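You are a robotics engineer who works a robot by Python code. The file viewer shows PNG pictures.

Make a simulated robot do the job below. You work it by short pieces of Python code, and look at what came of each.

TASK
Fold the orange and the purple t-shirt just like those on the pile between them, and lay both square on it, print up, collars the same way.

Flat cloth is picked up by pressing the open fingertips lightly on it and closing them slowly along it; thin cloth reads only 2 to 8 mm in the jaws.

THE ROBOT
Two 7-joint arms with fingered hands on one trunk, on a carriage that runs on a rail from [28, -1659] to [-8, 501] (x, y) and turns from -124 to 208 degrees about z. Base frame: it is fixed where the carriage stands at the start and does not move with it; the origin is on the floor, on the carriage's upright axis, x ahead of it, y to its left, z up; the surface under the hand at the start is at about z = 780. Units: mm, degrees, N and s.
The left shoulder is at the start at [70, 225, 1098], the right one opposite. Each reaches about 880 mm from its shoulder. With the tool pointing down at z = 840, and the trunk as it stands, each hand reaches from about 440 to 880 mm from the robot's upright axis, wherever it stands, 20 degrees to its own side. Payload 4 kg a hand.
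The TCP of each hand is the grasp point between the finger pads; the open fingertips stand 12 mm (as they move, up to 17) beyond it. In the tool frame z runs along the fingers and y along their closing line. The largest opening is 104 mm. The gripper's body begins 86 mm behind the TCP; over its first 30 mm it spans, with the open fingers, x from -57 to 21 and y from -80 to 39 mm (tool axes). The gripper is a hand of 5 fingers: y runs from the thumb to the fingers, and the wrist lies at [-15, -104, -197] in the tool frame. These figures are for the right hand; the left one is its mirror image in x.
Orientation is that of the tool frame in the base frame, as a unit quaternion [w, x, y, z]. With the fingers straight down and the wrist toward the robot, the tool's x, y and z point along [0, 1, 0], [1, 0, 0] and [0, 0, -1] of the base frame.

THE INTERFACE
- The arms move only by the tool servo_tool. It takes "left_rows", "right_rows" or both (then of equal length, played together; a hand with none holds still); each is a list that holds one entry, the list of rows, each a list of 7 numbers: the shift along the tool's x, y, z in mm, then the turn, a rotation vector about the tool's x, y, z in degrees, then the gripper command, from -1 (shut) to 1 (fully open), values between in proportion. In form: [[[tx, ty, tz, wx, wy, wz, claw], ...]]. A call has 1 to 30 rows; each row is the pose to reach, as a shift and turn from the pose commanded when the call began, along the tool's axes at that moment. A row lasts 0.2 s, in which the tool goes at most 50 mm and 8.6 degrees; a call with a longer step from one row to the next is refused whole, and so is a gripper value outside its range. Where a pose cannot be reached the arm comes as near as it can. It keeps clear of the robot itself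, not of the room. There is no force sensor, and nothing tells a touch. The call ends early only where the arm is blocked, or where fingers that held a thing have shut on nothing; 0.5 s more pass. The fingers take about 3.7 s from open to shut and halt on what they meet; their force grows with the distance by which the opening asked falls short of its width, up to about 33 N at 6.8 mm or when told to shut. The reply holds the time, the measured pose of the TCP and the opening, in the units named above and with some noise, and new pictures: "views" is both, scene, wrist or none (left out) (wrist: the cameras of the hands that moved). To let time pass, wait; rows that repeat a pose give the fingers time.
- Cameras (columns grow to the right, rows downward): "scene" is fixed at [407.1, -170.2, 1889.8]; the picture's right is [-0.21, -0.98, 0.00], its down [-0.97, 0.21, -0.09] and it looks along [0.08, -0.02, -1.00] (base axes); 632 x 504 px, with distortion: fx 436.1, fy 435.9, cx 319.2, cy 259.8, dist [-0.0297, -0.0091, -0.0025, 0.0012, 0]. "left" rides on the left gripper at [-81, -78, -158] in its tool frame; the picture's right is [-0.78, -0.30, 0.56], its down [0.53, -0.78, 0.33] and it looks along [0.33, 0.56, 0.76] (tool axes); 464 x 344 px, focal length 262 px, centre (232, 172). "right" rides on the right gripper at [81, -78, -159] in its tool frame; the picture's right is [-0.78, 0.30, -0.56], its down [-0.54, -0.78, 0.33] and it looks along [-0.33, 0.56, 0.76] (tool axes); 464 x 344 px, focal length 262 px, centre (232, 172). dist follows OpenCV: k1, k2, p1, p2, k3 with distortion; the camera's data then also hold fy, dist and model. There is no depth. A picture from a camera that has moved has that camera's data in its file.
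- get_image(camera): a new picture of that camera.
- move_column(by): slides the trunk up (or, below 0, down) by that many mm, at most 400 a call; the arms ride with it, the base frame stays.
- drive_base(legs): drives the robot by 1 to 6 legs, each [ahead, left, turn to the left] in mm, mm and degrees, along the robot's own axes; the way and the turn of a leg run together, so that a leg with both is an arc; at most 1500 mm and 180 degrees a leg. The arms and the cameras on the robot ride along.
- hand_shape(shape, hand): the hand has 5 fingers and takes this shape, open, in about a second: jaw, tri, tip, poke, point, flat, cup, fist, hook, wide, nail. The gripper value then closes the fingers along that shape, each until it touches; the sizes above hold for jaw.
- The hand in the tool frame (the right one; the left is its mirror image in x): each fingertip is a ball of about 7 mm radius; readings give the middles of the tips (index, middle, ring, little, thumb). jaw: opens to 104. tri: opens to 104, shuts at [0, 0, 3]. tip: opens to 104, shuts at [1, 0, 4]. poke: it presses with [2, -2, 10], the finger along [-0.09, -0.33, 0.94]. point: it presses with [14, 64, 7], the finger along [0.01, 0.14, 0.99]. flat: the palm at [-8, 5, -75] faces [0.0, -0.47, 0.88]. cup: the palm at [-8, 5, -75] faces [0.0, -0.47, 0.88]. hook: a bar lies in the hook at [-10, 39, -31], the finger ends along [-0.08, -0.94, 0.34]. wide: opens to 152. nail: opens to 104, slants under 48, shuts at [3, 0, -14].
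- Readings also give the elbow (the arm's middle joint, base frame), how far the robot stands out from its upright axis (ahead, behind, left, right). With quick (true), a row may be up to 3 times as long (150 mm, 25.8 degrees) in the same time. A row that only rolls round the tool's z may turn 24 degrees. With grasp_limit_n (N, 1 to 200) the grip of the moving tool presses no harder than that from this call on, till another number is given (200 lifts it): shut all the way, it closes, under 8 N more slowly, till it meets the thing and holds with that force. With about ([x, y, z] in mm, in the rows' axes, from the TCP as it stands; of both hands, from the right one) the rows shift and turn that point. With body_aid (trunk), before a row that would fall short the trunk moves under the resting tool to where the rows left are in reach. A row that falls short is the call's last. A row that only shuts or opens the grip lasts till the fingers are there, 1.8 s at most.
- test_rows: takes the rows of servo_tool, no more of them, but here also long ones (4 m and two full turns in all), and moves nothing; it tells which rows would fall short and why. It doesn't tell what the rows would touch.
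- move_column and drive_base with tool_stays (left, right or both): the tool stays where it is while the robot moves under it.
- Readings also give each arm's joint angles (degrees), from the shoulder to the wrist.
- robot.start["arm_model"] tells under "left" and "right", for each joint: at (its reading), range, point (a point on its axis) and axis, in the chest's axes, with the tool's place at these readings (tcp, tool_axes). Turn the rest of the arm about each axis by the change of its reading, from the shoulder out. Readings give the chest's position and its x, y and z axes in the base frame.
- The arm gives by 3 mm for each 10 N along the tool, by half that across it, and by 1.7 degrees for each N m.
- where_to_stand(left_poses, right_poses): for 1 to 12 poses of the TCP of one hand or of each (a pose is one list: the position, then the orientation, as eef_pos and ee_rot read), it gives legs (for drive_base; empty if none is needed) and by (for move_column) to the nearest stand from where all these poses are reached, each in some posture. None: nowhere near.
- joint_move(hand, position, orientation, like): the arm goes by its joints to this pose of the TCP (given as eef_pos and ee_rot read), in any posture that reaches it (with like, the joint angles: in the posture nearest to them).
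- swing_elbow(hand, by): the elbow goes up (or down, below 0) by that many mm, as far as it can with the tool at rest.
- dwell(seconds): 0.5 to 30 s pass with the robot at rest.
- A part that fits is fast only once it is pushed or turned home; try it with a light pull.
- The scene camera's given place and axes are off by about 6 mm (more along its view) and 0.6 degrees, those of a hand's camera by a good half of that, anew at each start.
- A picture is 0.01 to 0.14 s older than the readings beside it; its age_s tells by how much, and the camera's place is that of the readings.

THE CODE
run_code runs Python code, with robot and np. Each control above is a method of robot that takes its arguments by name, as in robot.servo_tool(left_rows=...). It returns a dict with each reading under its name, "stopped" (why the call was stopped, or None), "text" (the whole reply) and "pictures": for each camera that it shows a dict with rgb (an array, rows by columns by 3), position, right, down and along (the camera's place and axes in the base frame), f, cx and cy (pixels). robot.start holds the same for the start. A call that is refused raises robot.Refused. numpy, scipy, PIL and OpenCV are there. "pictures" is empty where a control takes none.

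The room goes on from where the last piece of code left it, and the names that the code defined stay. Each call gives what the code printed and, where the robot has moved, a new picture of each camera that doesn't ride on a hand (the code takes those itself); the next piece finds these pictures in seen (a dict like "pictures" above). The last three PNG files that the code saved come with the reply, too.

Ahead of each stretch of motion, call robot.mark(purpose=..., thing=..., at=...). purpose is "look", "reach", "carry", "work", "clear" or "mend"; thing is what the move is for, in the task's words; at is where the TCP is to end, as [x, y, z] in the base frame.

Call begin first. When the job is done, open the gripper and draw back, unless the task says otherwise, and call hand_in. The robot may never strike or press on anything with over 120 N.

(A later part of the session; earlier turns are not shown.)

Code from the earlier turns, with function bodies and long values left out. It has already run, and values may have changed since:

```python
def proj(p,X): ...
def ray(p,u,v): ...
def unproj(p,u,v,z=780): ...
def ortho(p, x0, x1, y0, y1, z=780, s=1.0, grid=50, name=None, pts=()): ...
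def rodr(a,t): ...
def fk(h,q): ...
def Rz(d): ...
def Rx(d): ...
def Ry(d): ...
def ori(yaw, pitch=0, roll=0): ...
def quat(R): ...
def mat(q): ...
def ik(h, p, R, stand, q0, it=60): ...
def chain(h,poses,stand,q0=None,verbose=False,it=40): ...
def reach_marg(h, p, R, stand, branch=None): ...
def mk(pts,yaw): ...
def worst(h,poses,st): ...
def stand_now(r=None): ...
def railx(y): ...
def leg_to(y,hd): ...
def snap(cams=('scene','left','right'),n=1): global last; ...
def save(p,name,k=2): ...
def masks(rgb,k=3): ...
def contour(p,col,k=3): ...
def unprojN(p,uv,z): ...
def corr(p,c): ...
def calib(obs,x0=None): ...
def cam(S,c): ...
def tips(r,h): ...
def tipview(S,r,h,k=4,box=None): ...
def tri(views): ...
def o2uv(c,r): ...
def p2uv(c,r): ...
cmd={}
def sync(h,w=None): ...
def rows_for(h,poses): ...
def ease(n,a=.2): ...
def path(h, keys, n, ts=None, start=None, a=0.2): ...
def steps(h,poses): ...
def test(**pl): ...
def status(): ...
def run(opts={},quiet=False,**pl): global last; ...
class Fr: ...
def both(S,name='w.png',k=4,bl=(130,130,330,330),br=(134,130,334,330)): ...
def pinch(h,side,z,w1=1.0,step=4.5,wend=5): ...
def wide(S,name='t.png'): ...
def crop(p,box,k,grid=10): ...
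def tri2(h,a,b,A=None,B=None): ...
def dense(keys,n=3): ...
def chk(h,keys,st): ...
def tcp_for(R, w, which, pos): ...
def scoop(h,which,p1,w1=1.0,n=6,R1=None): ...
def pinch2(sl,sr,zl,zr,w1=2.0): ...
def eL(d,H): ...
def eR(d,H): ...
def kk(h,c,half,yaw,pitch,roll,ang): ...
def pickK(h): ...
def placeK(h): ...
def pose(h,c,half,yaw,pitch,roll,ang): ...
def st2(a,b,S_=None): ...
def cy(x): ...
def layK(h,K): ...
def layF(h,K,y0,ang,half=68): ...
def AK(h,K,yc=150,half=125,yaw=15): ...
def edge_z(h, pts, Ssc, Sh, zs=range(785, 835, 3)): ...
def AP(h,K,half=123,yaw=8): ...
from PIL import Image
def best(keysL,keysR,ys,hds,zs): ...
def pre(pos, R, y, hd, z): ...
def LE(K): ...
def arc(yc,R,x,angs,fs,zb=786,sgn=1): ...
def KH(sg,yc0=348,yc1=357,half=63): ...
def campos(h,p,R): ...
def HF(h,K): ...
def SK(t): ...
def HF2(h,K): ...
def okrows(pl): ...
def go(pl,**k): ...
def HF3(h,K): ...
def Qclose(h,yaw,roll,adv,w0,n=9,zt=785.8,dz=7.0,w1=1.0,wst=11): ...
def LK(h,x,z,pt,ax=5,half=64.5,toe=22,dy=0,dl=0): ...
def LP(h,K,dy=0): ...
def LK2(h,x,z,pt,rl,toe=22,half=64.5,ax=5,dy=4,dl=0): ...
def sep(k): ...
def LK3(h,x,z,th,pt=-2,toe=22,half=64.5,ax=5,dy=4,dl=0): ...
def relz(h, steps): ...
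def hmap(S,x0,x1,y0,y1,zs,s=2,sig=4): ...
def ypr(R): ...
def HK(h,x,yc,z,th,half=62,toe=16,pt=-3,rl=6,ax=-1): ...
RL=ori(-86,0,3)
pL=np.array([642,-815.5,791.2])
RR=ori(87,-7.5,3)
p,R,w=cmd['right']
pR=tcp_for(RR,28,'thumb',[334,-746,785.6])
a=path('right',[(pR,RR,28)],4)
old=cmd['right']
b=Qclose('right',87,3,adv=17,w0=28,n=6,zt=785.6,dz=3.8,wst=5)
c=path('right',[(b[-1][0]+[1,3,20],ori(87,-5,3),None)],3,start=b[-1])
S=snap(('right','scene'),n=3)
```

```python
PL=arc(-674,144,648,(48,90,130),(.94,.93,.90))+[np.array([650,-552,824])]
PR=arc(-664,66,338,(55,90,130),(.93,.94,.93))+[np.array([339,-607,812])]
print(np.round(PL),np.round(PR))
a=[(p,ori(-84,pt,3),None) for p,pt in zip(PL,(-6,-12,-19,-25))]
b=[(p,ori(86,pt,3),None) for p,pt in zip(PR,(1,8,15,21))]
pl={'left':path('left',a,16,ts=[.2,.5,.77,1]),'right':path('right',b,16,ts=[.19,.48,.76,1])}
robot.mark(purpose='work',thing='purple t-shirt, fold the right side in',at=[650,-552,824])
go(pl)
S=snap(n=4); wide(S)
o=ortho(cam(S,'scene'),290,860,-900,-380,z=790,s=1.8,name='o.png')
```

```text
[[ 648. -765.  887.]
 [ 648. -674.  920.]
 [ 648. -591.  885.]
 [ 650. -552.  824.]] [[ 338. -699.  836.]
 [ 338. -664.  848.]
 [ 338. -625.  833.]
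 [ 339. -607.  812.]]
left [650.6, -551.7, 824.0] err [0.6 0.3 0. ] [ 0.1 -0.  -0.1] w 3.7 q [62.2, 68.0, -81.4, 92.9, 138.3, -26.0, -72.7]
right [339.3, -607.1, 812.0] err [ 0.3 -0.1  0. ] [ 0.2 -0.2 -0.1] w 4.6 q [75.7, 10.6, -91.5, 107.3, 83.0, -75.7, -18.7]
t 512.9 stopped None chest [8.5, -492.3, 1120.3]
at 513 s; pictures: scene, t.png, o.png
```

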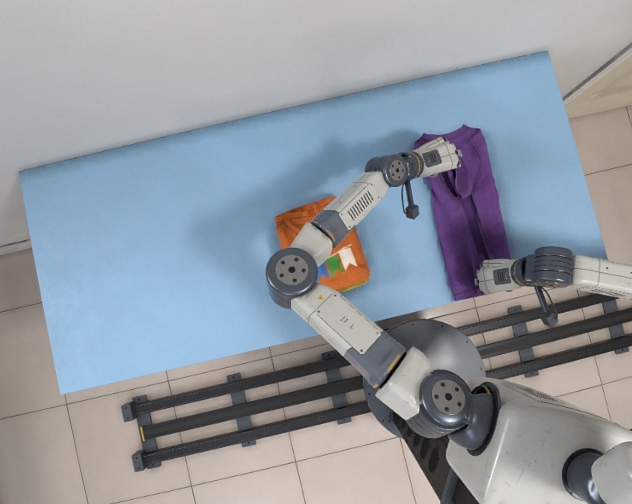

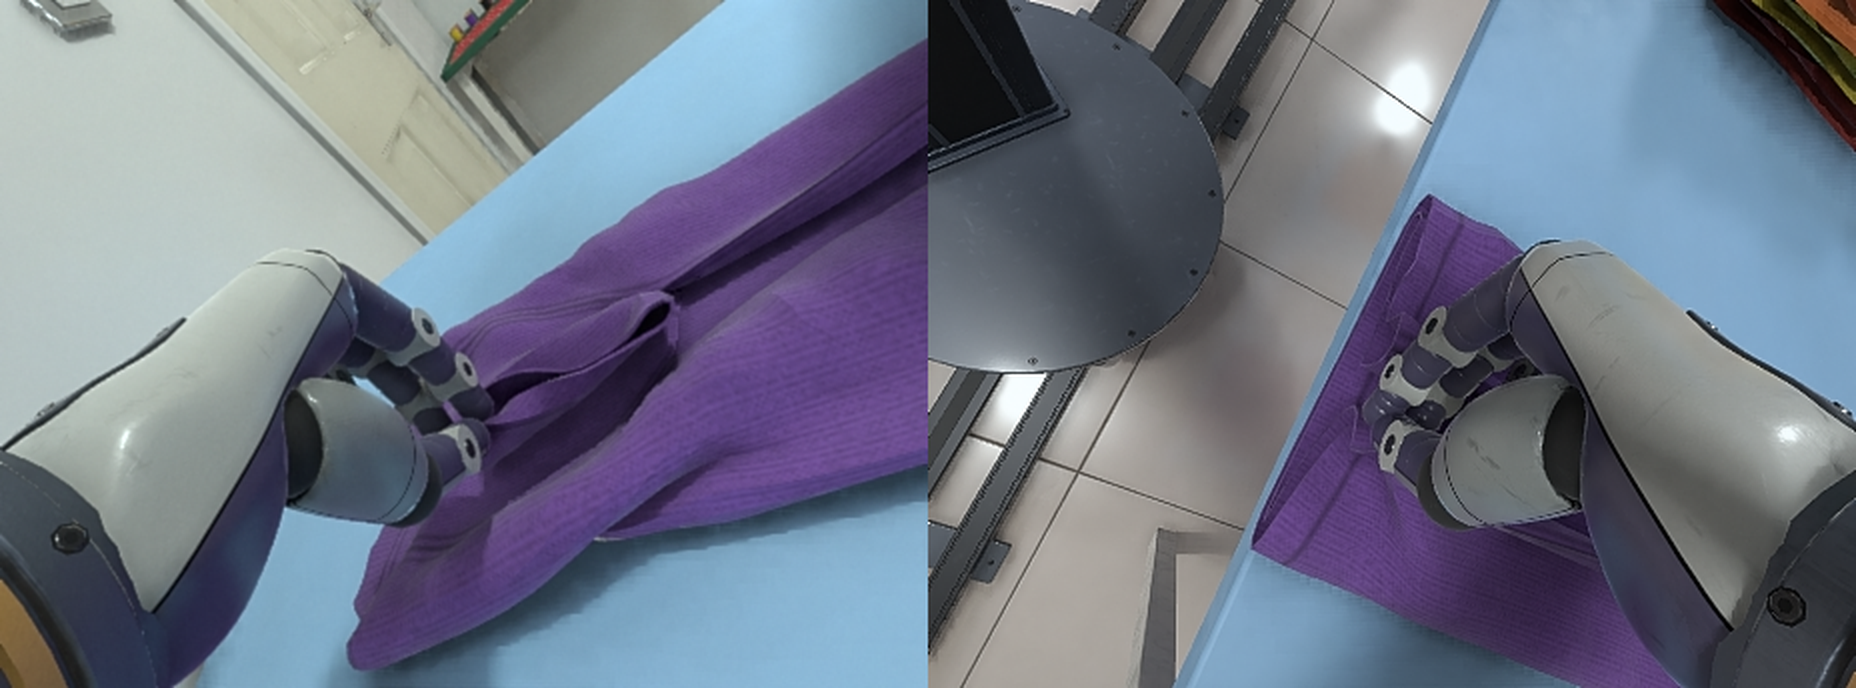

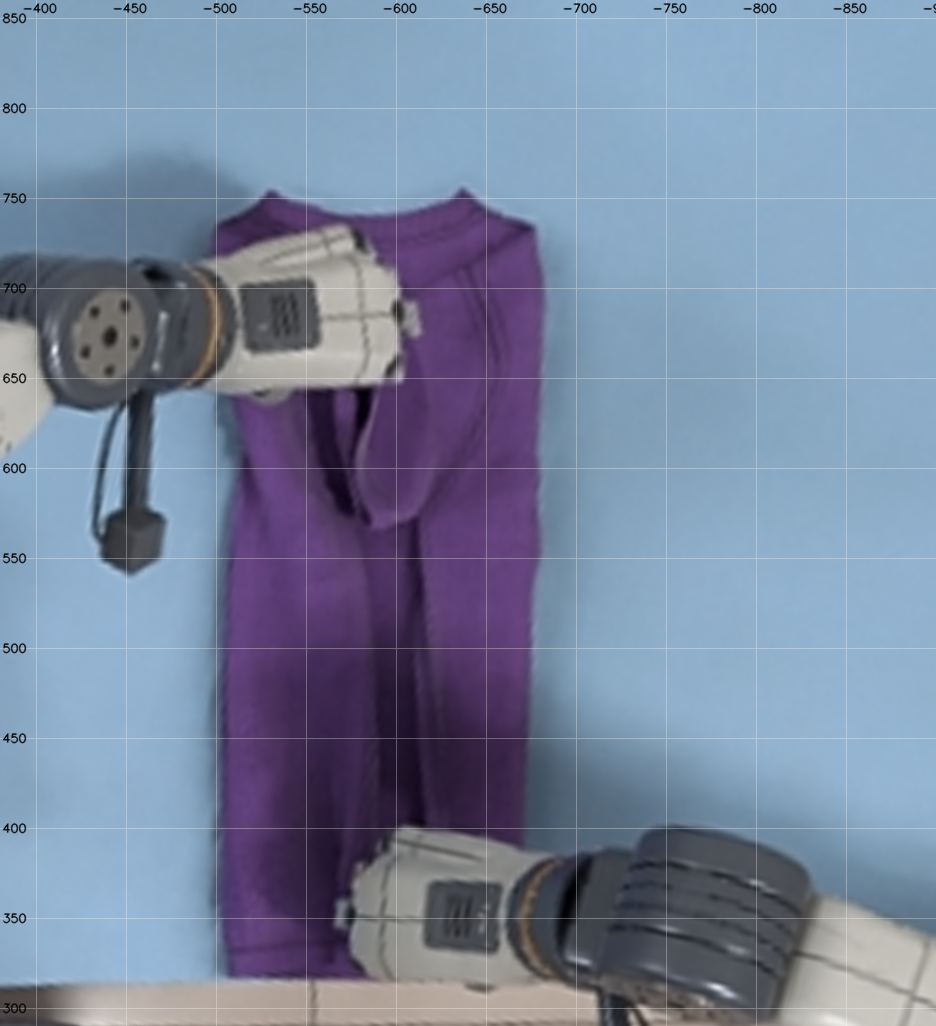

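```python
robot.mark(purpose='clear',thing='purple t-shirt, right side',at=[640,-490,900])
p,R,w=cmd['left']; a0=path('left',[(p+[0,9,-1],R,1.0)],2); p=a0[-1][0]
a=[(p+[0,8,0],R,20),(p+[0,22,3],R,28),(p+[0,34,22],ori(-82,-20,3),30),(p+[-8,48,78],ori(-68,-10,3),30)]
p,R,w=cmd['right']; b0=path('right',[(p+[0,3,-2],R,1.0)],2); p=b0[-1][0]
b=[(p+[0,9,1],R,20),(p+[0,16,10],R,29),(p+[0,16,36],ori(84,16,3),30),(p+[4,-10,85],ori(70,6,3),30)]
ts=[.22,.45,.65,1]
go({'left':a0+path('left',a,11,ts=ts,start=a0[-1]),'right':b0+path('right',b,11,ts=ts,start=b0[-1])})
S=snap(n=4); wide(S)
o=ortho(cam(S,'scene'),290,800,-760,-420,z=790,s=2.2,name='o.png')
```

```text
left [642.2, -495.0, 901.1] err [0.2 0.  0.1] [-0.3 -0.  -0. ] w 28.6 q [86.8, 77.7, -93.8, 108.9, 91.2, -36.4, -9.5]
right [343.3, -613.7, 894.7] err [ 0.3  0.3 -0.3] [ 0.1 -0.2 -0. ] w 28.2 q [75.7, 21.5, -79.0, 116.3, 86.9, -70.2, -7.0]
t 516.2 stopped None chest [8.4, -492.1, 1119.9]
at 516 s; pictures: scene, t.png, o.png
```

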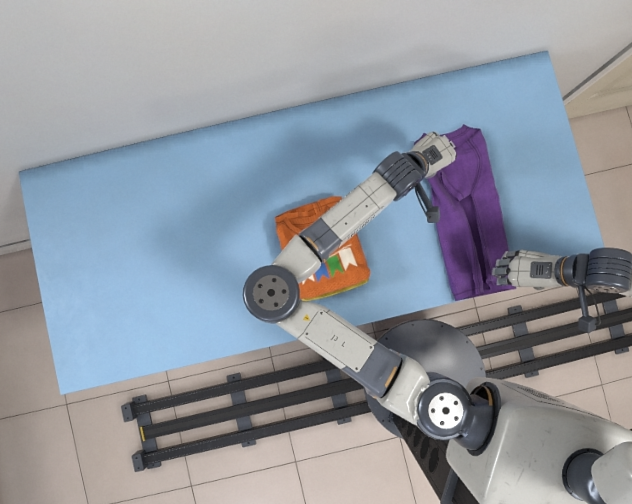

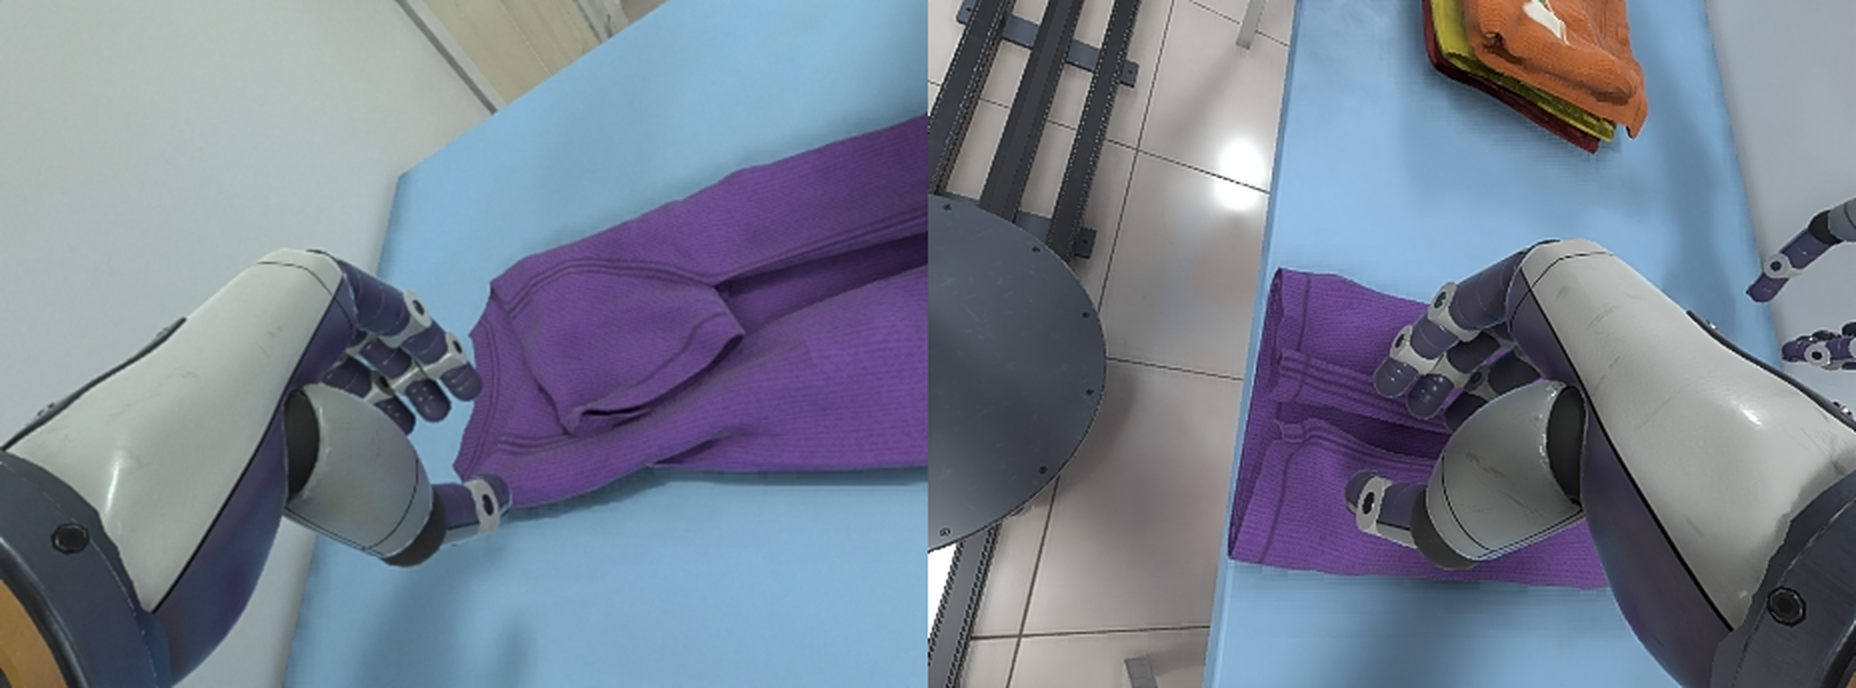

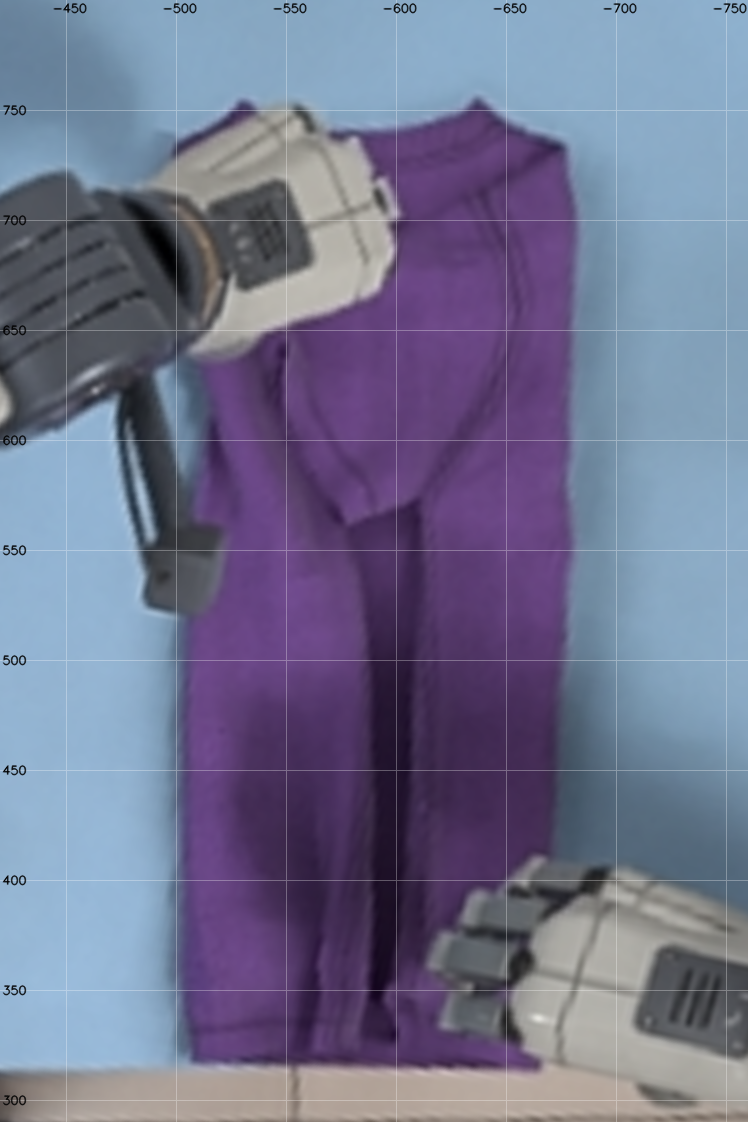

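```python
def HK(h,x,yc,z,th,half=62,toe=15,pt=-6,rl=7,ax=0):
    s=1 if h=='left' else -1
    return np.array([x,yc,z])+Rz(ax)@np.array([0,s*half,0]),Rz(ax)@Ry(th)@ori(-s*toe,pt,-s*rl)
K=[(326,-586,791,-3),(333,-586,791,-10),(398,-586,896,2),(508,-586,958,12),(612,-587,900,20),(688,-587,815,27)]
print([round(np.linalg.norm(campos('left',*HK('left',*k))-campos('right',*HK('right',*k)))) for k in K])
for z in (1170,1200,1230,1260,1290):
    o=[]
    for k in K:
        m=[]
        for h in ['left','right']:
            e,mm,q=reach_marg(h,*HK(h,*k),(0,-586,0,z),'b'); m.append(int(mm) if e<1 else -int(e))
        o.append(tuple(m))
    print(z,o)
```

```text
[55, 55, 55, 55, 55, 55]
1170 [(3, 3), (4, 4), (3, 3), (24, 24), (29, 29), (29, 29)]
1200 [(8, 8), (9, 9), (5, 5), (26, 26), (31, 31), (27, 28)]
1230 [(13, 13), (14, 14), (7, 7), (27, 27), (34, 34), (25, 26)]
1260 [(18, 18), (19, 19), (11, 11), (29, 29), (37, 37), (22, 23)]
1290 [(23, 23), (25, 25), (14, 14), (31, 31), (40, 40), (-2, -2)]
at 516 s; pictures: none, as the robot has not moved
```

```python
robot.mark(purpose='reach',thing='purple t-shirt hem',at=[326,-586,845])
last=robot.move_column(by=float(1250-stand_now()[3]))
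last=robot.drive_base(legs=[leg_to(-586,0)]); print(stand_now(),last['stopped'])
sync('left',29); sync('right',29); status()
pl={h:path(h,[HK(h,328,-586,842,-3)+(29,)],14) for h in ['left','right']}
print([round(np.linalg.norm(campos('left',*u[:2])-campos('right',*v[:2]))) for u,v in zip(pl['left'],pl['right'])])
print([round(np.linalg.norm(u[0]-v[0])) for u,v in zip(pl['left'],pl['right'])])
r=test(**pl)
```

```text
(9.9, -586.8, np.float64(-0.38387597874218166), 1248.9) None
left [561.6, -274.5, 1030.8] err [0. 0. 0.] [0. 0. 0.] w 28.6 q [89.2, 77.5, -96.3, 108.9, 91.1, -36.4, -9.2]
right [361.0, -526.4, 1025.0] err [0. 0. 0.] [0. 0. 0.] w 28.2 q [76.6, 21.5, -79.6, 116.3, 87.4, -69.6, -6.9]
t 520.5 stopped None chest [9.9, -586.8, 1248.9]
[337, 324, 305, 283, 261, 238, 213, 188, 161, 134, 107, 81, 63, 55]
[316, 303, 285, 267, 248, 231, 213, 196, 179, 164, 149, 136, 128, 124]
left steps (np.float64(32.6), np.float64(2.0))
right steps (np.float64(18.6), np.float64(7.2))
every row is in reach
left fingertips at the last pose, as now bent (base frame): [[347.0, -537.0, 843.0], [352.0, -520.0, 841.0], [356.0, -504.0, 843.0], [362.0, -489.0, 854.0], [306.0, -519.0, 836.0]]
right fingertips at the last pose, as now bent (base frame): [[348.0, -636.0, 842.0], [353.0, -652.0, 840.0], [357.0, -669.0, 842.0], [362.0, -684.0, 853.0], [306.0, -654.0, 835.0]]
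at 521 s; pictures: scene
```

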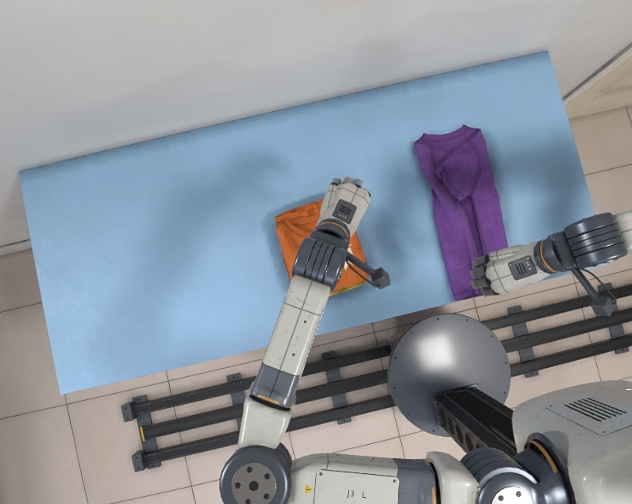

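```python
S=snap(('scene',),n=6)
o=ortho(cam(S,'scene'),290,800,-760,-420,z=790,s=2.2,name='o.png')
go(pl)
S=snap(n=4); wide(S)
a=ortho(cam(S,'left'),290,420,-700,-480,z=786,s=4,grid=20,name='a.png'); b=ortho(cam(S,'right'),290,420,-700,-480,z=786,s=4,grid=20,name='b.png')
Image.fromarray(np.hstack([np.array(Image.open('a.png')),np.array(Image.open('b.png'))])).save('a.png')
Image.open('o.png').save('o.png'); wide(S)
```

```text
left [327.4, -525.3, 842.5] err [-0.6 -1.3  0.5] [ 0.1 -0.1 -0.1] w 28.6 q [41.1, 44.5, -102.8, 137.1, -14.4, -78.5, 91.7]
right [327.6, -648.0, 841.9] err [-0.4  0.  -0.1] [0.1 0.1 0.2] w 28.2 q [24.9, 44.6, -85.4, 136.6, -14.8, -74.8, 78.8]
t 523.7 stopped None chest [9.7, -587.3, 1249.2]
at 524 s; pictures: scene, a.png, o.png, t.png
```

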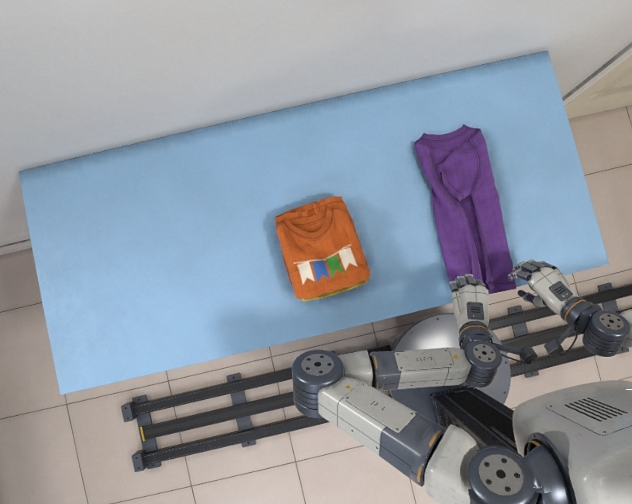

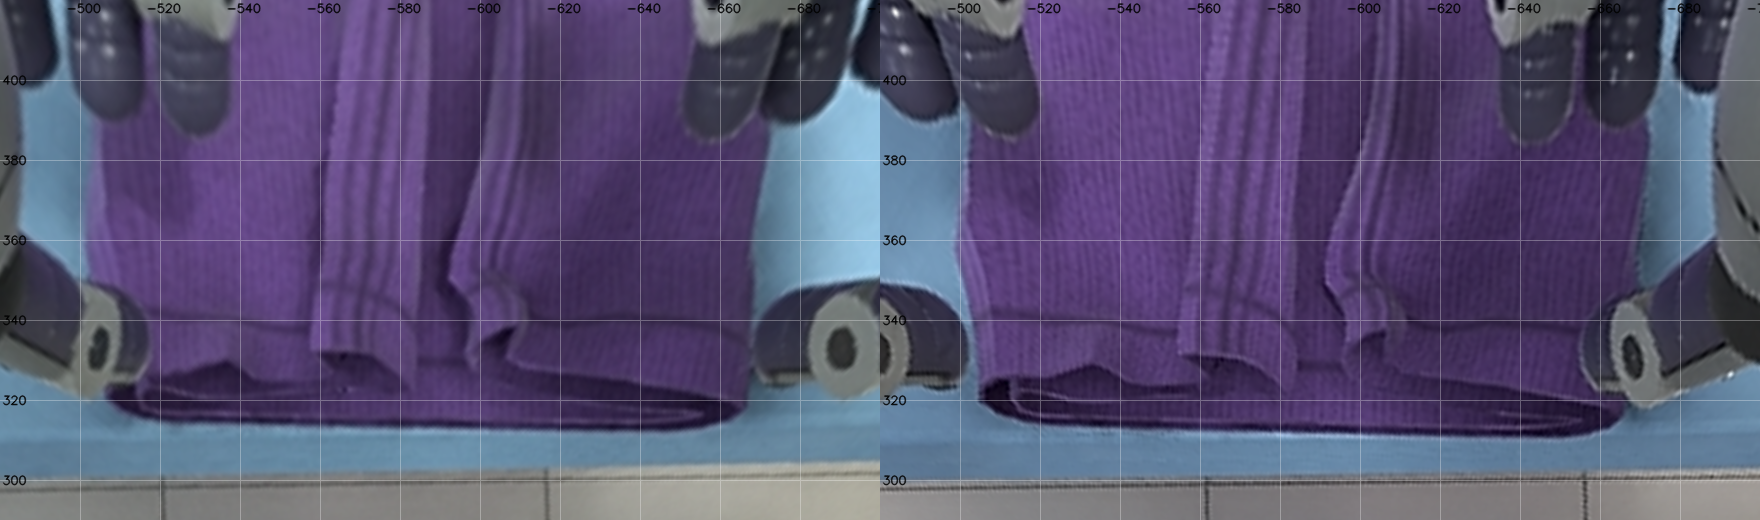

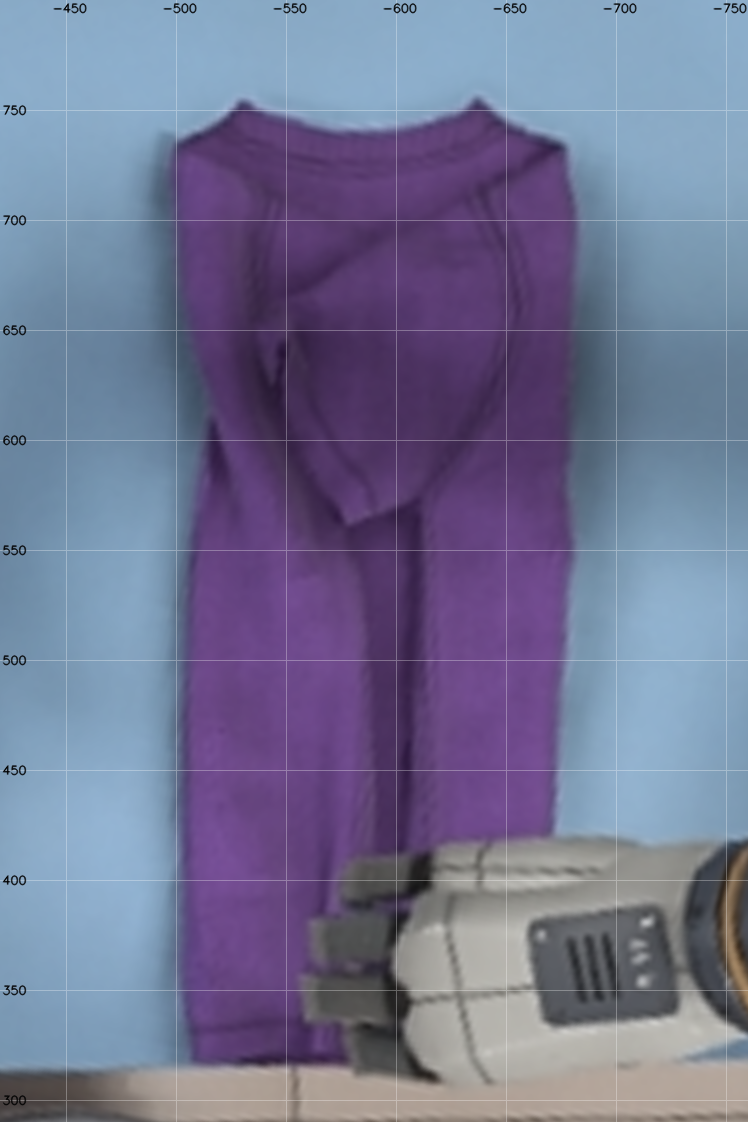

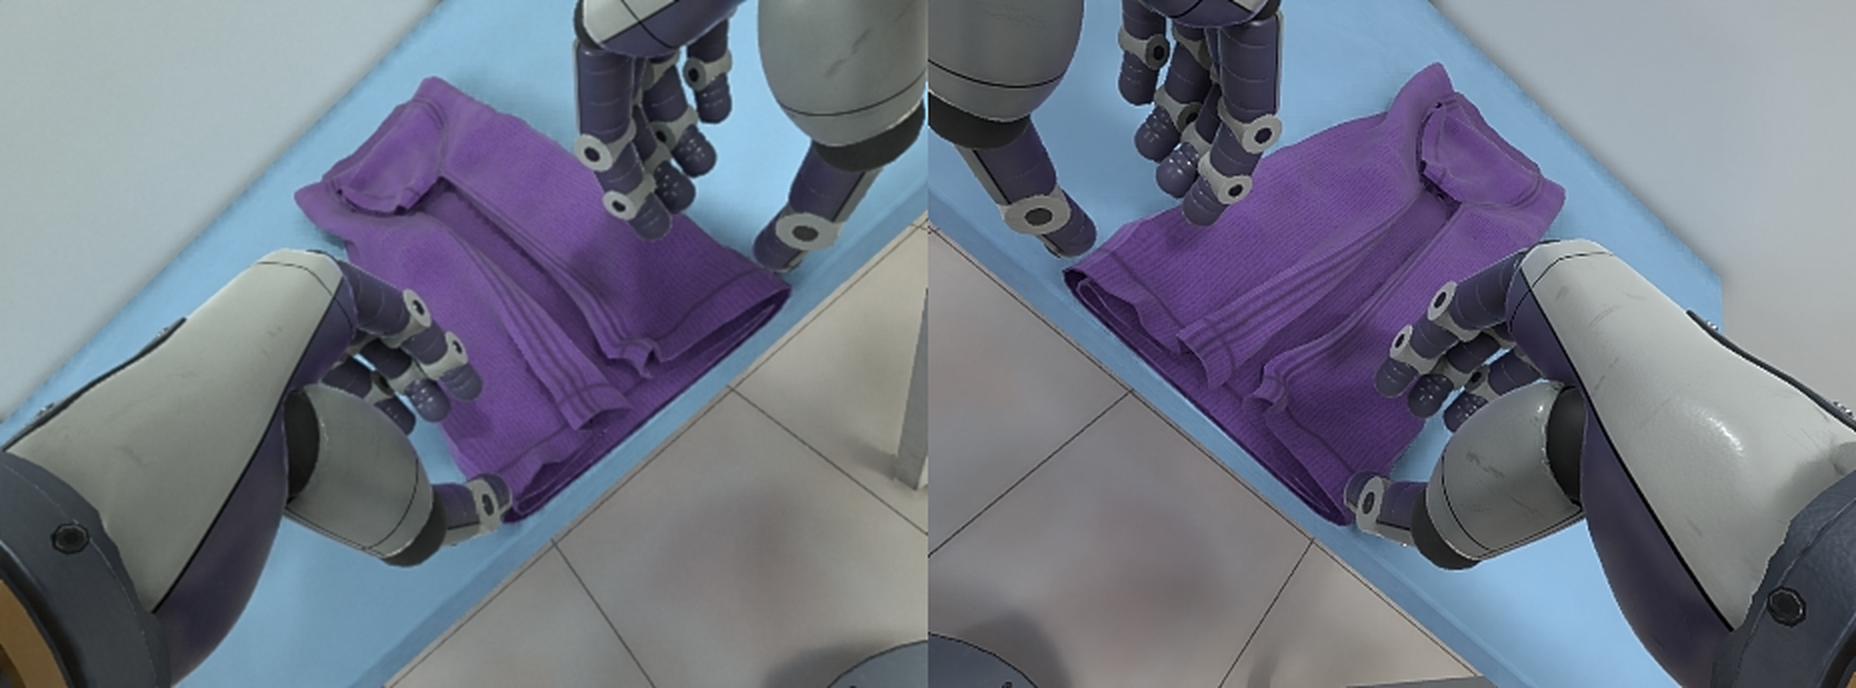

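```python
pl={}
for h,s,ty in [('left',1,-520.5),('right',-1,-651.5)]:
    R=ori(-s*15,-8.3,-s*6); p=tcp_for(R,32,'thumb',[304,ty,786.0])
    pl[h]=path(h,[(p+[0,0,22],R,32),(p,R,32)],6,ts=[.55,1])
robot.mark(purpose='reach',thing='purple t-shirt hem',at=[326,-586,792])
if go(pl):
    S=snap(('left','right'),n=1); wide(S,'a.png')
    print(tips(last,'left').round(0)); print(tips(last,'right').round(0))
    robot.mark(purpose='work',thing='purple t-shirt, fold it in half',at=[345,-586,830])
    pl={}
    for h,s in [('left',1),('right',-1)]:
        b=Qclose(h,-s*15,-s*6,adv=20,w0=32,n=7,zt=785.8,dz=5.0,wst=6)
        pl[h]=b+path(h,[(b[-1][0]+[14,0,38],ori(-s*15,-6,-s*7),None)],4,start=b[-1])
    print([round(np.linalg.norm(campos('left',*u[:2])-campos('right',*v[:2]))) for u,v in zip(pl['left'],pl['right'])])
    go(pl)
    S=snap(n=3); wide(S)
    o=ortho(cam(S,'scene'),290,800,-760,-420,z=790,s=2.2,name='o.png')
```

```text
left [325.3, -526.7, 793.8] err [-0.3 -0.8  1.2] [-0.1 -0.2 -0.2] w 30.6 q [37.9, 43.0, -104.6, 129.2, -18.8, -73.2, 95.0]
right [325.6, -646.3, 792.8] err [-0.  -0.2  0.2] [-0.  -0.  -0.1] w 30.6 q [21.4, 43.1, -86.2, 128.7, -19.2, -69.3, 81.4]
t 525.4 stopped None chest [9.6, -587.2, 1248.8]
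[[ 346. -540.  795.]
 [ 350. -523.  793.]
 [ 354. -507.  794.]
 [ 360. -490.  804.]
 [ 303. -521.  788.]]
[[ 347. -634.  793.]
 [ 352. -651.  792.]
 [ 355. -667.  794.]
 [ 360. -683.  804.]
 [ 303. -652.  787.]]
[49, 49, 49, 50, 51, 53, 53, 53, 52, 51, 49, 48]
left [345.8, -528.1, 830.6] err [-0.2 -0.5  1.2] [-0.  -0.1  0.1] w 6.2 q [43.5, 44.0, -100.8, 133.5, -7.3, -74.5, 91.5]
right [345.8, -644.5, 830.1] err [-0.2 -0.1  0.7] [ 0.1  0.  -0.1] w 4.8 q [27.1, 43.5, -83.1, 133.0, -7.7, -72.6, 77.7]
t 529.2 stopped None chest [9.6, -587.2, 1248.3]
at 529 s; pictures: scene, a.png, t.png, o.png
```

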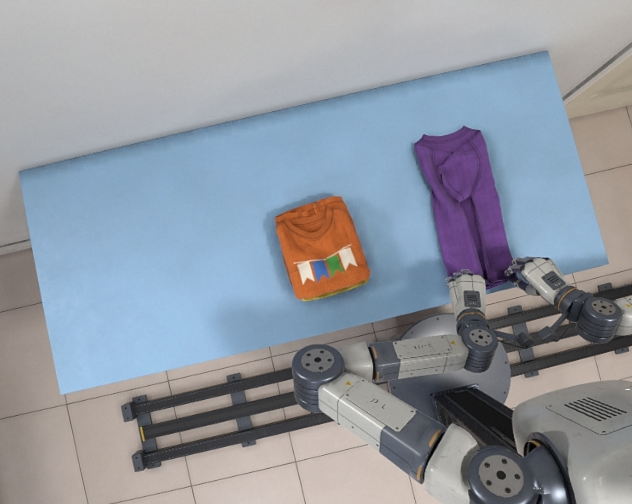

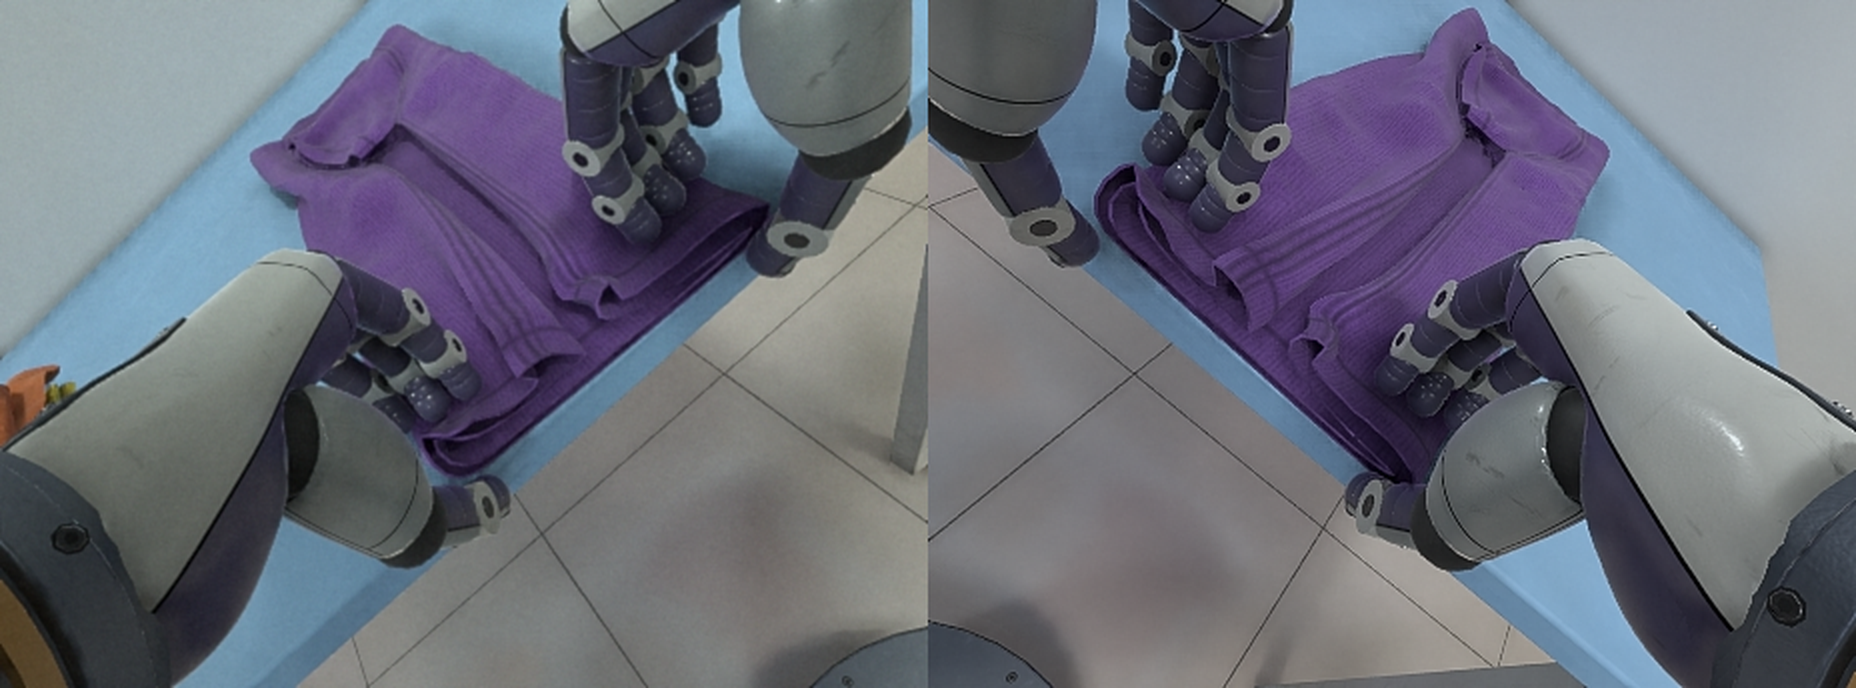

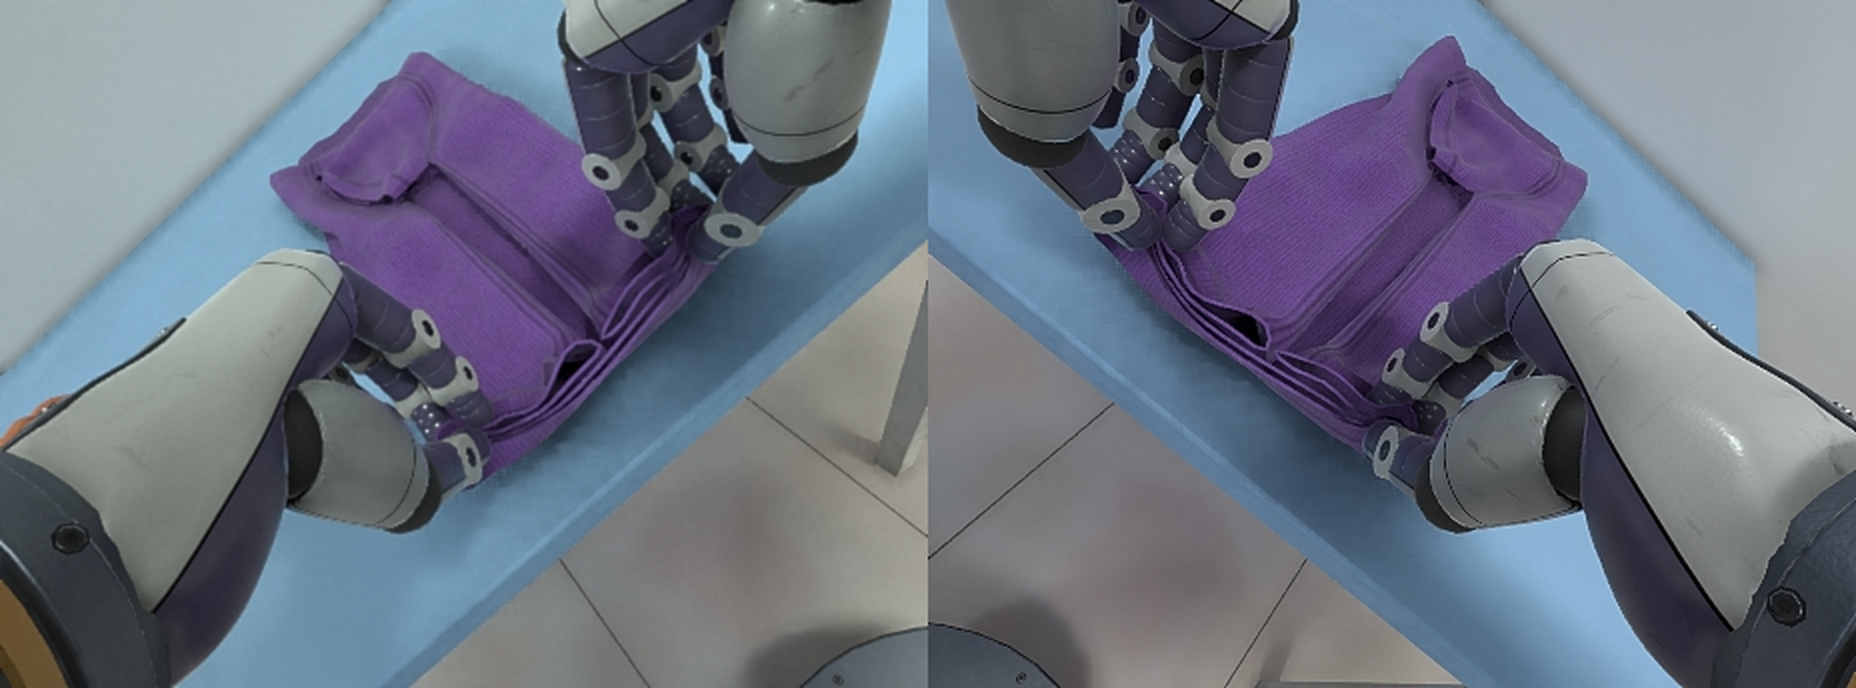

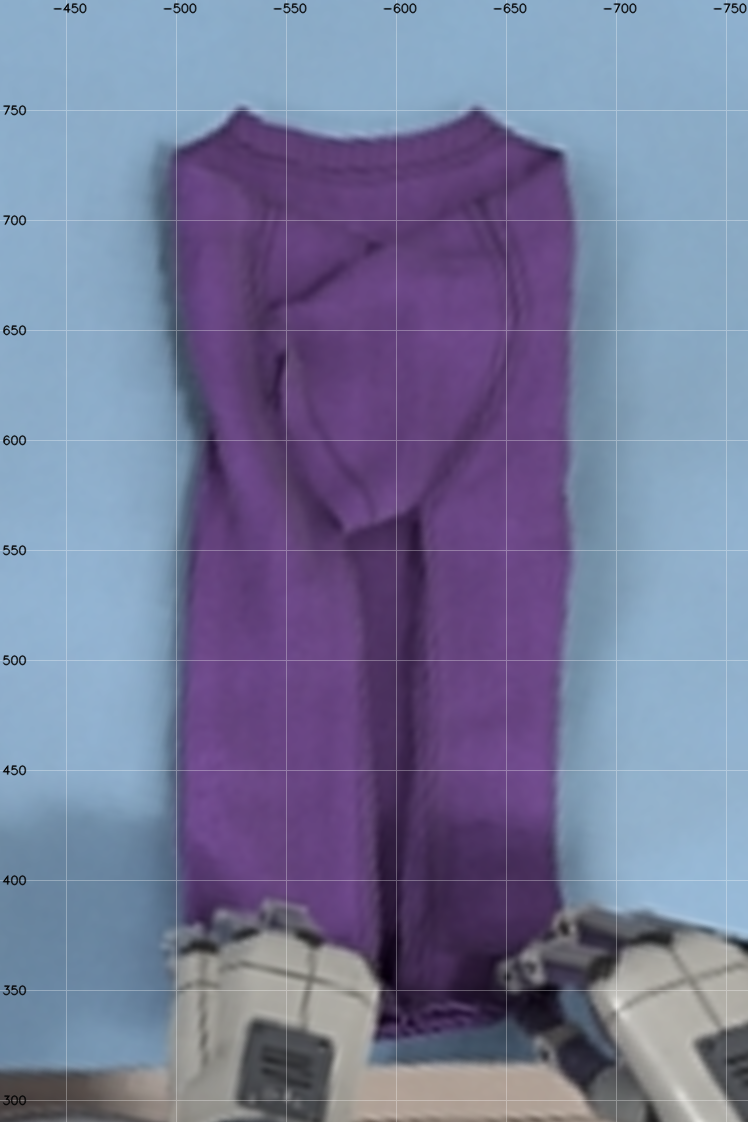

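```python
K=[(402,-586.3,900,2),(511,-586.5,962,12),(620,-587,906,20),(694,-587.5,826,27)]
pl={h:path(h,[HK(h,*k,half=59,rl=8)+(None,) for k in K],17) for h in ['left','right']}
print([round(np.linalg.norm(campos('left',*u[:2])-campos('right',*v[:2]))) for u,v in zip(pl['left'],pl['right'])])
robot.mark(purpose='work',thing='purple t-shirt, fold it in half',at=[694,-587.5,826])
go(pl)
S=snap(n=4); wide(S)
o=ortho(cam(S,'scene'),450,800,-760,-420,z=800,s=2.8,name='o.png')
```

```text
[49, 50, 53, 55, 55, 55, 55, 55, 55, 55, 55, 55, 55, 55, 55, 55, 55]
left [693.8, -529.8, 826.4] err [-0.2 -1.3  0.4] [-0.2 -0.  -0.1] w 2.4 q [67.4, 8.7, -79.0, 35.1, 81.5, -56.5, 13.9]
right [694.6, -646.1, 826.7] err [0.6 0.4 0.7] [ 0.2 -0.3  0.2] w 3.5 q [63.2, 5.8, -62.7, 33.5, 66.8, -61.0, 11.3]
t 533.2 stopped None chest [9.8, -587.4, 1248.4]
at 534 s; pictures: scene, t.png, o.png
```

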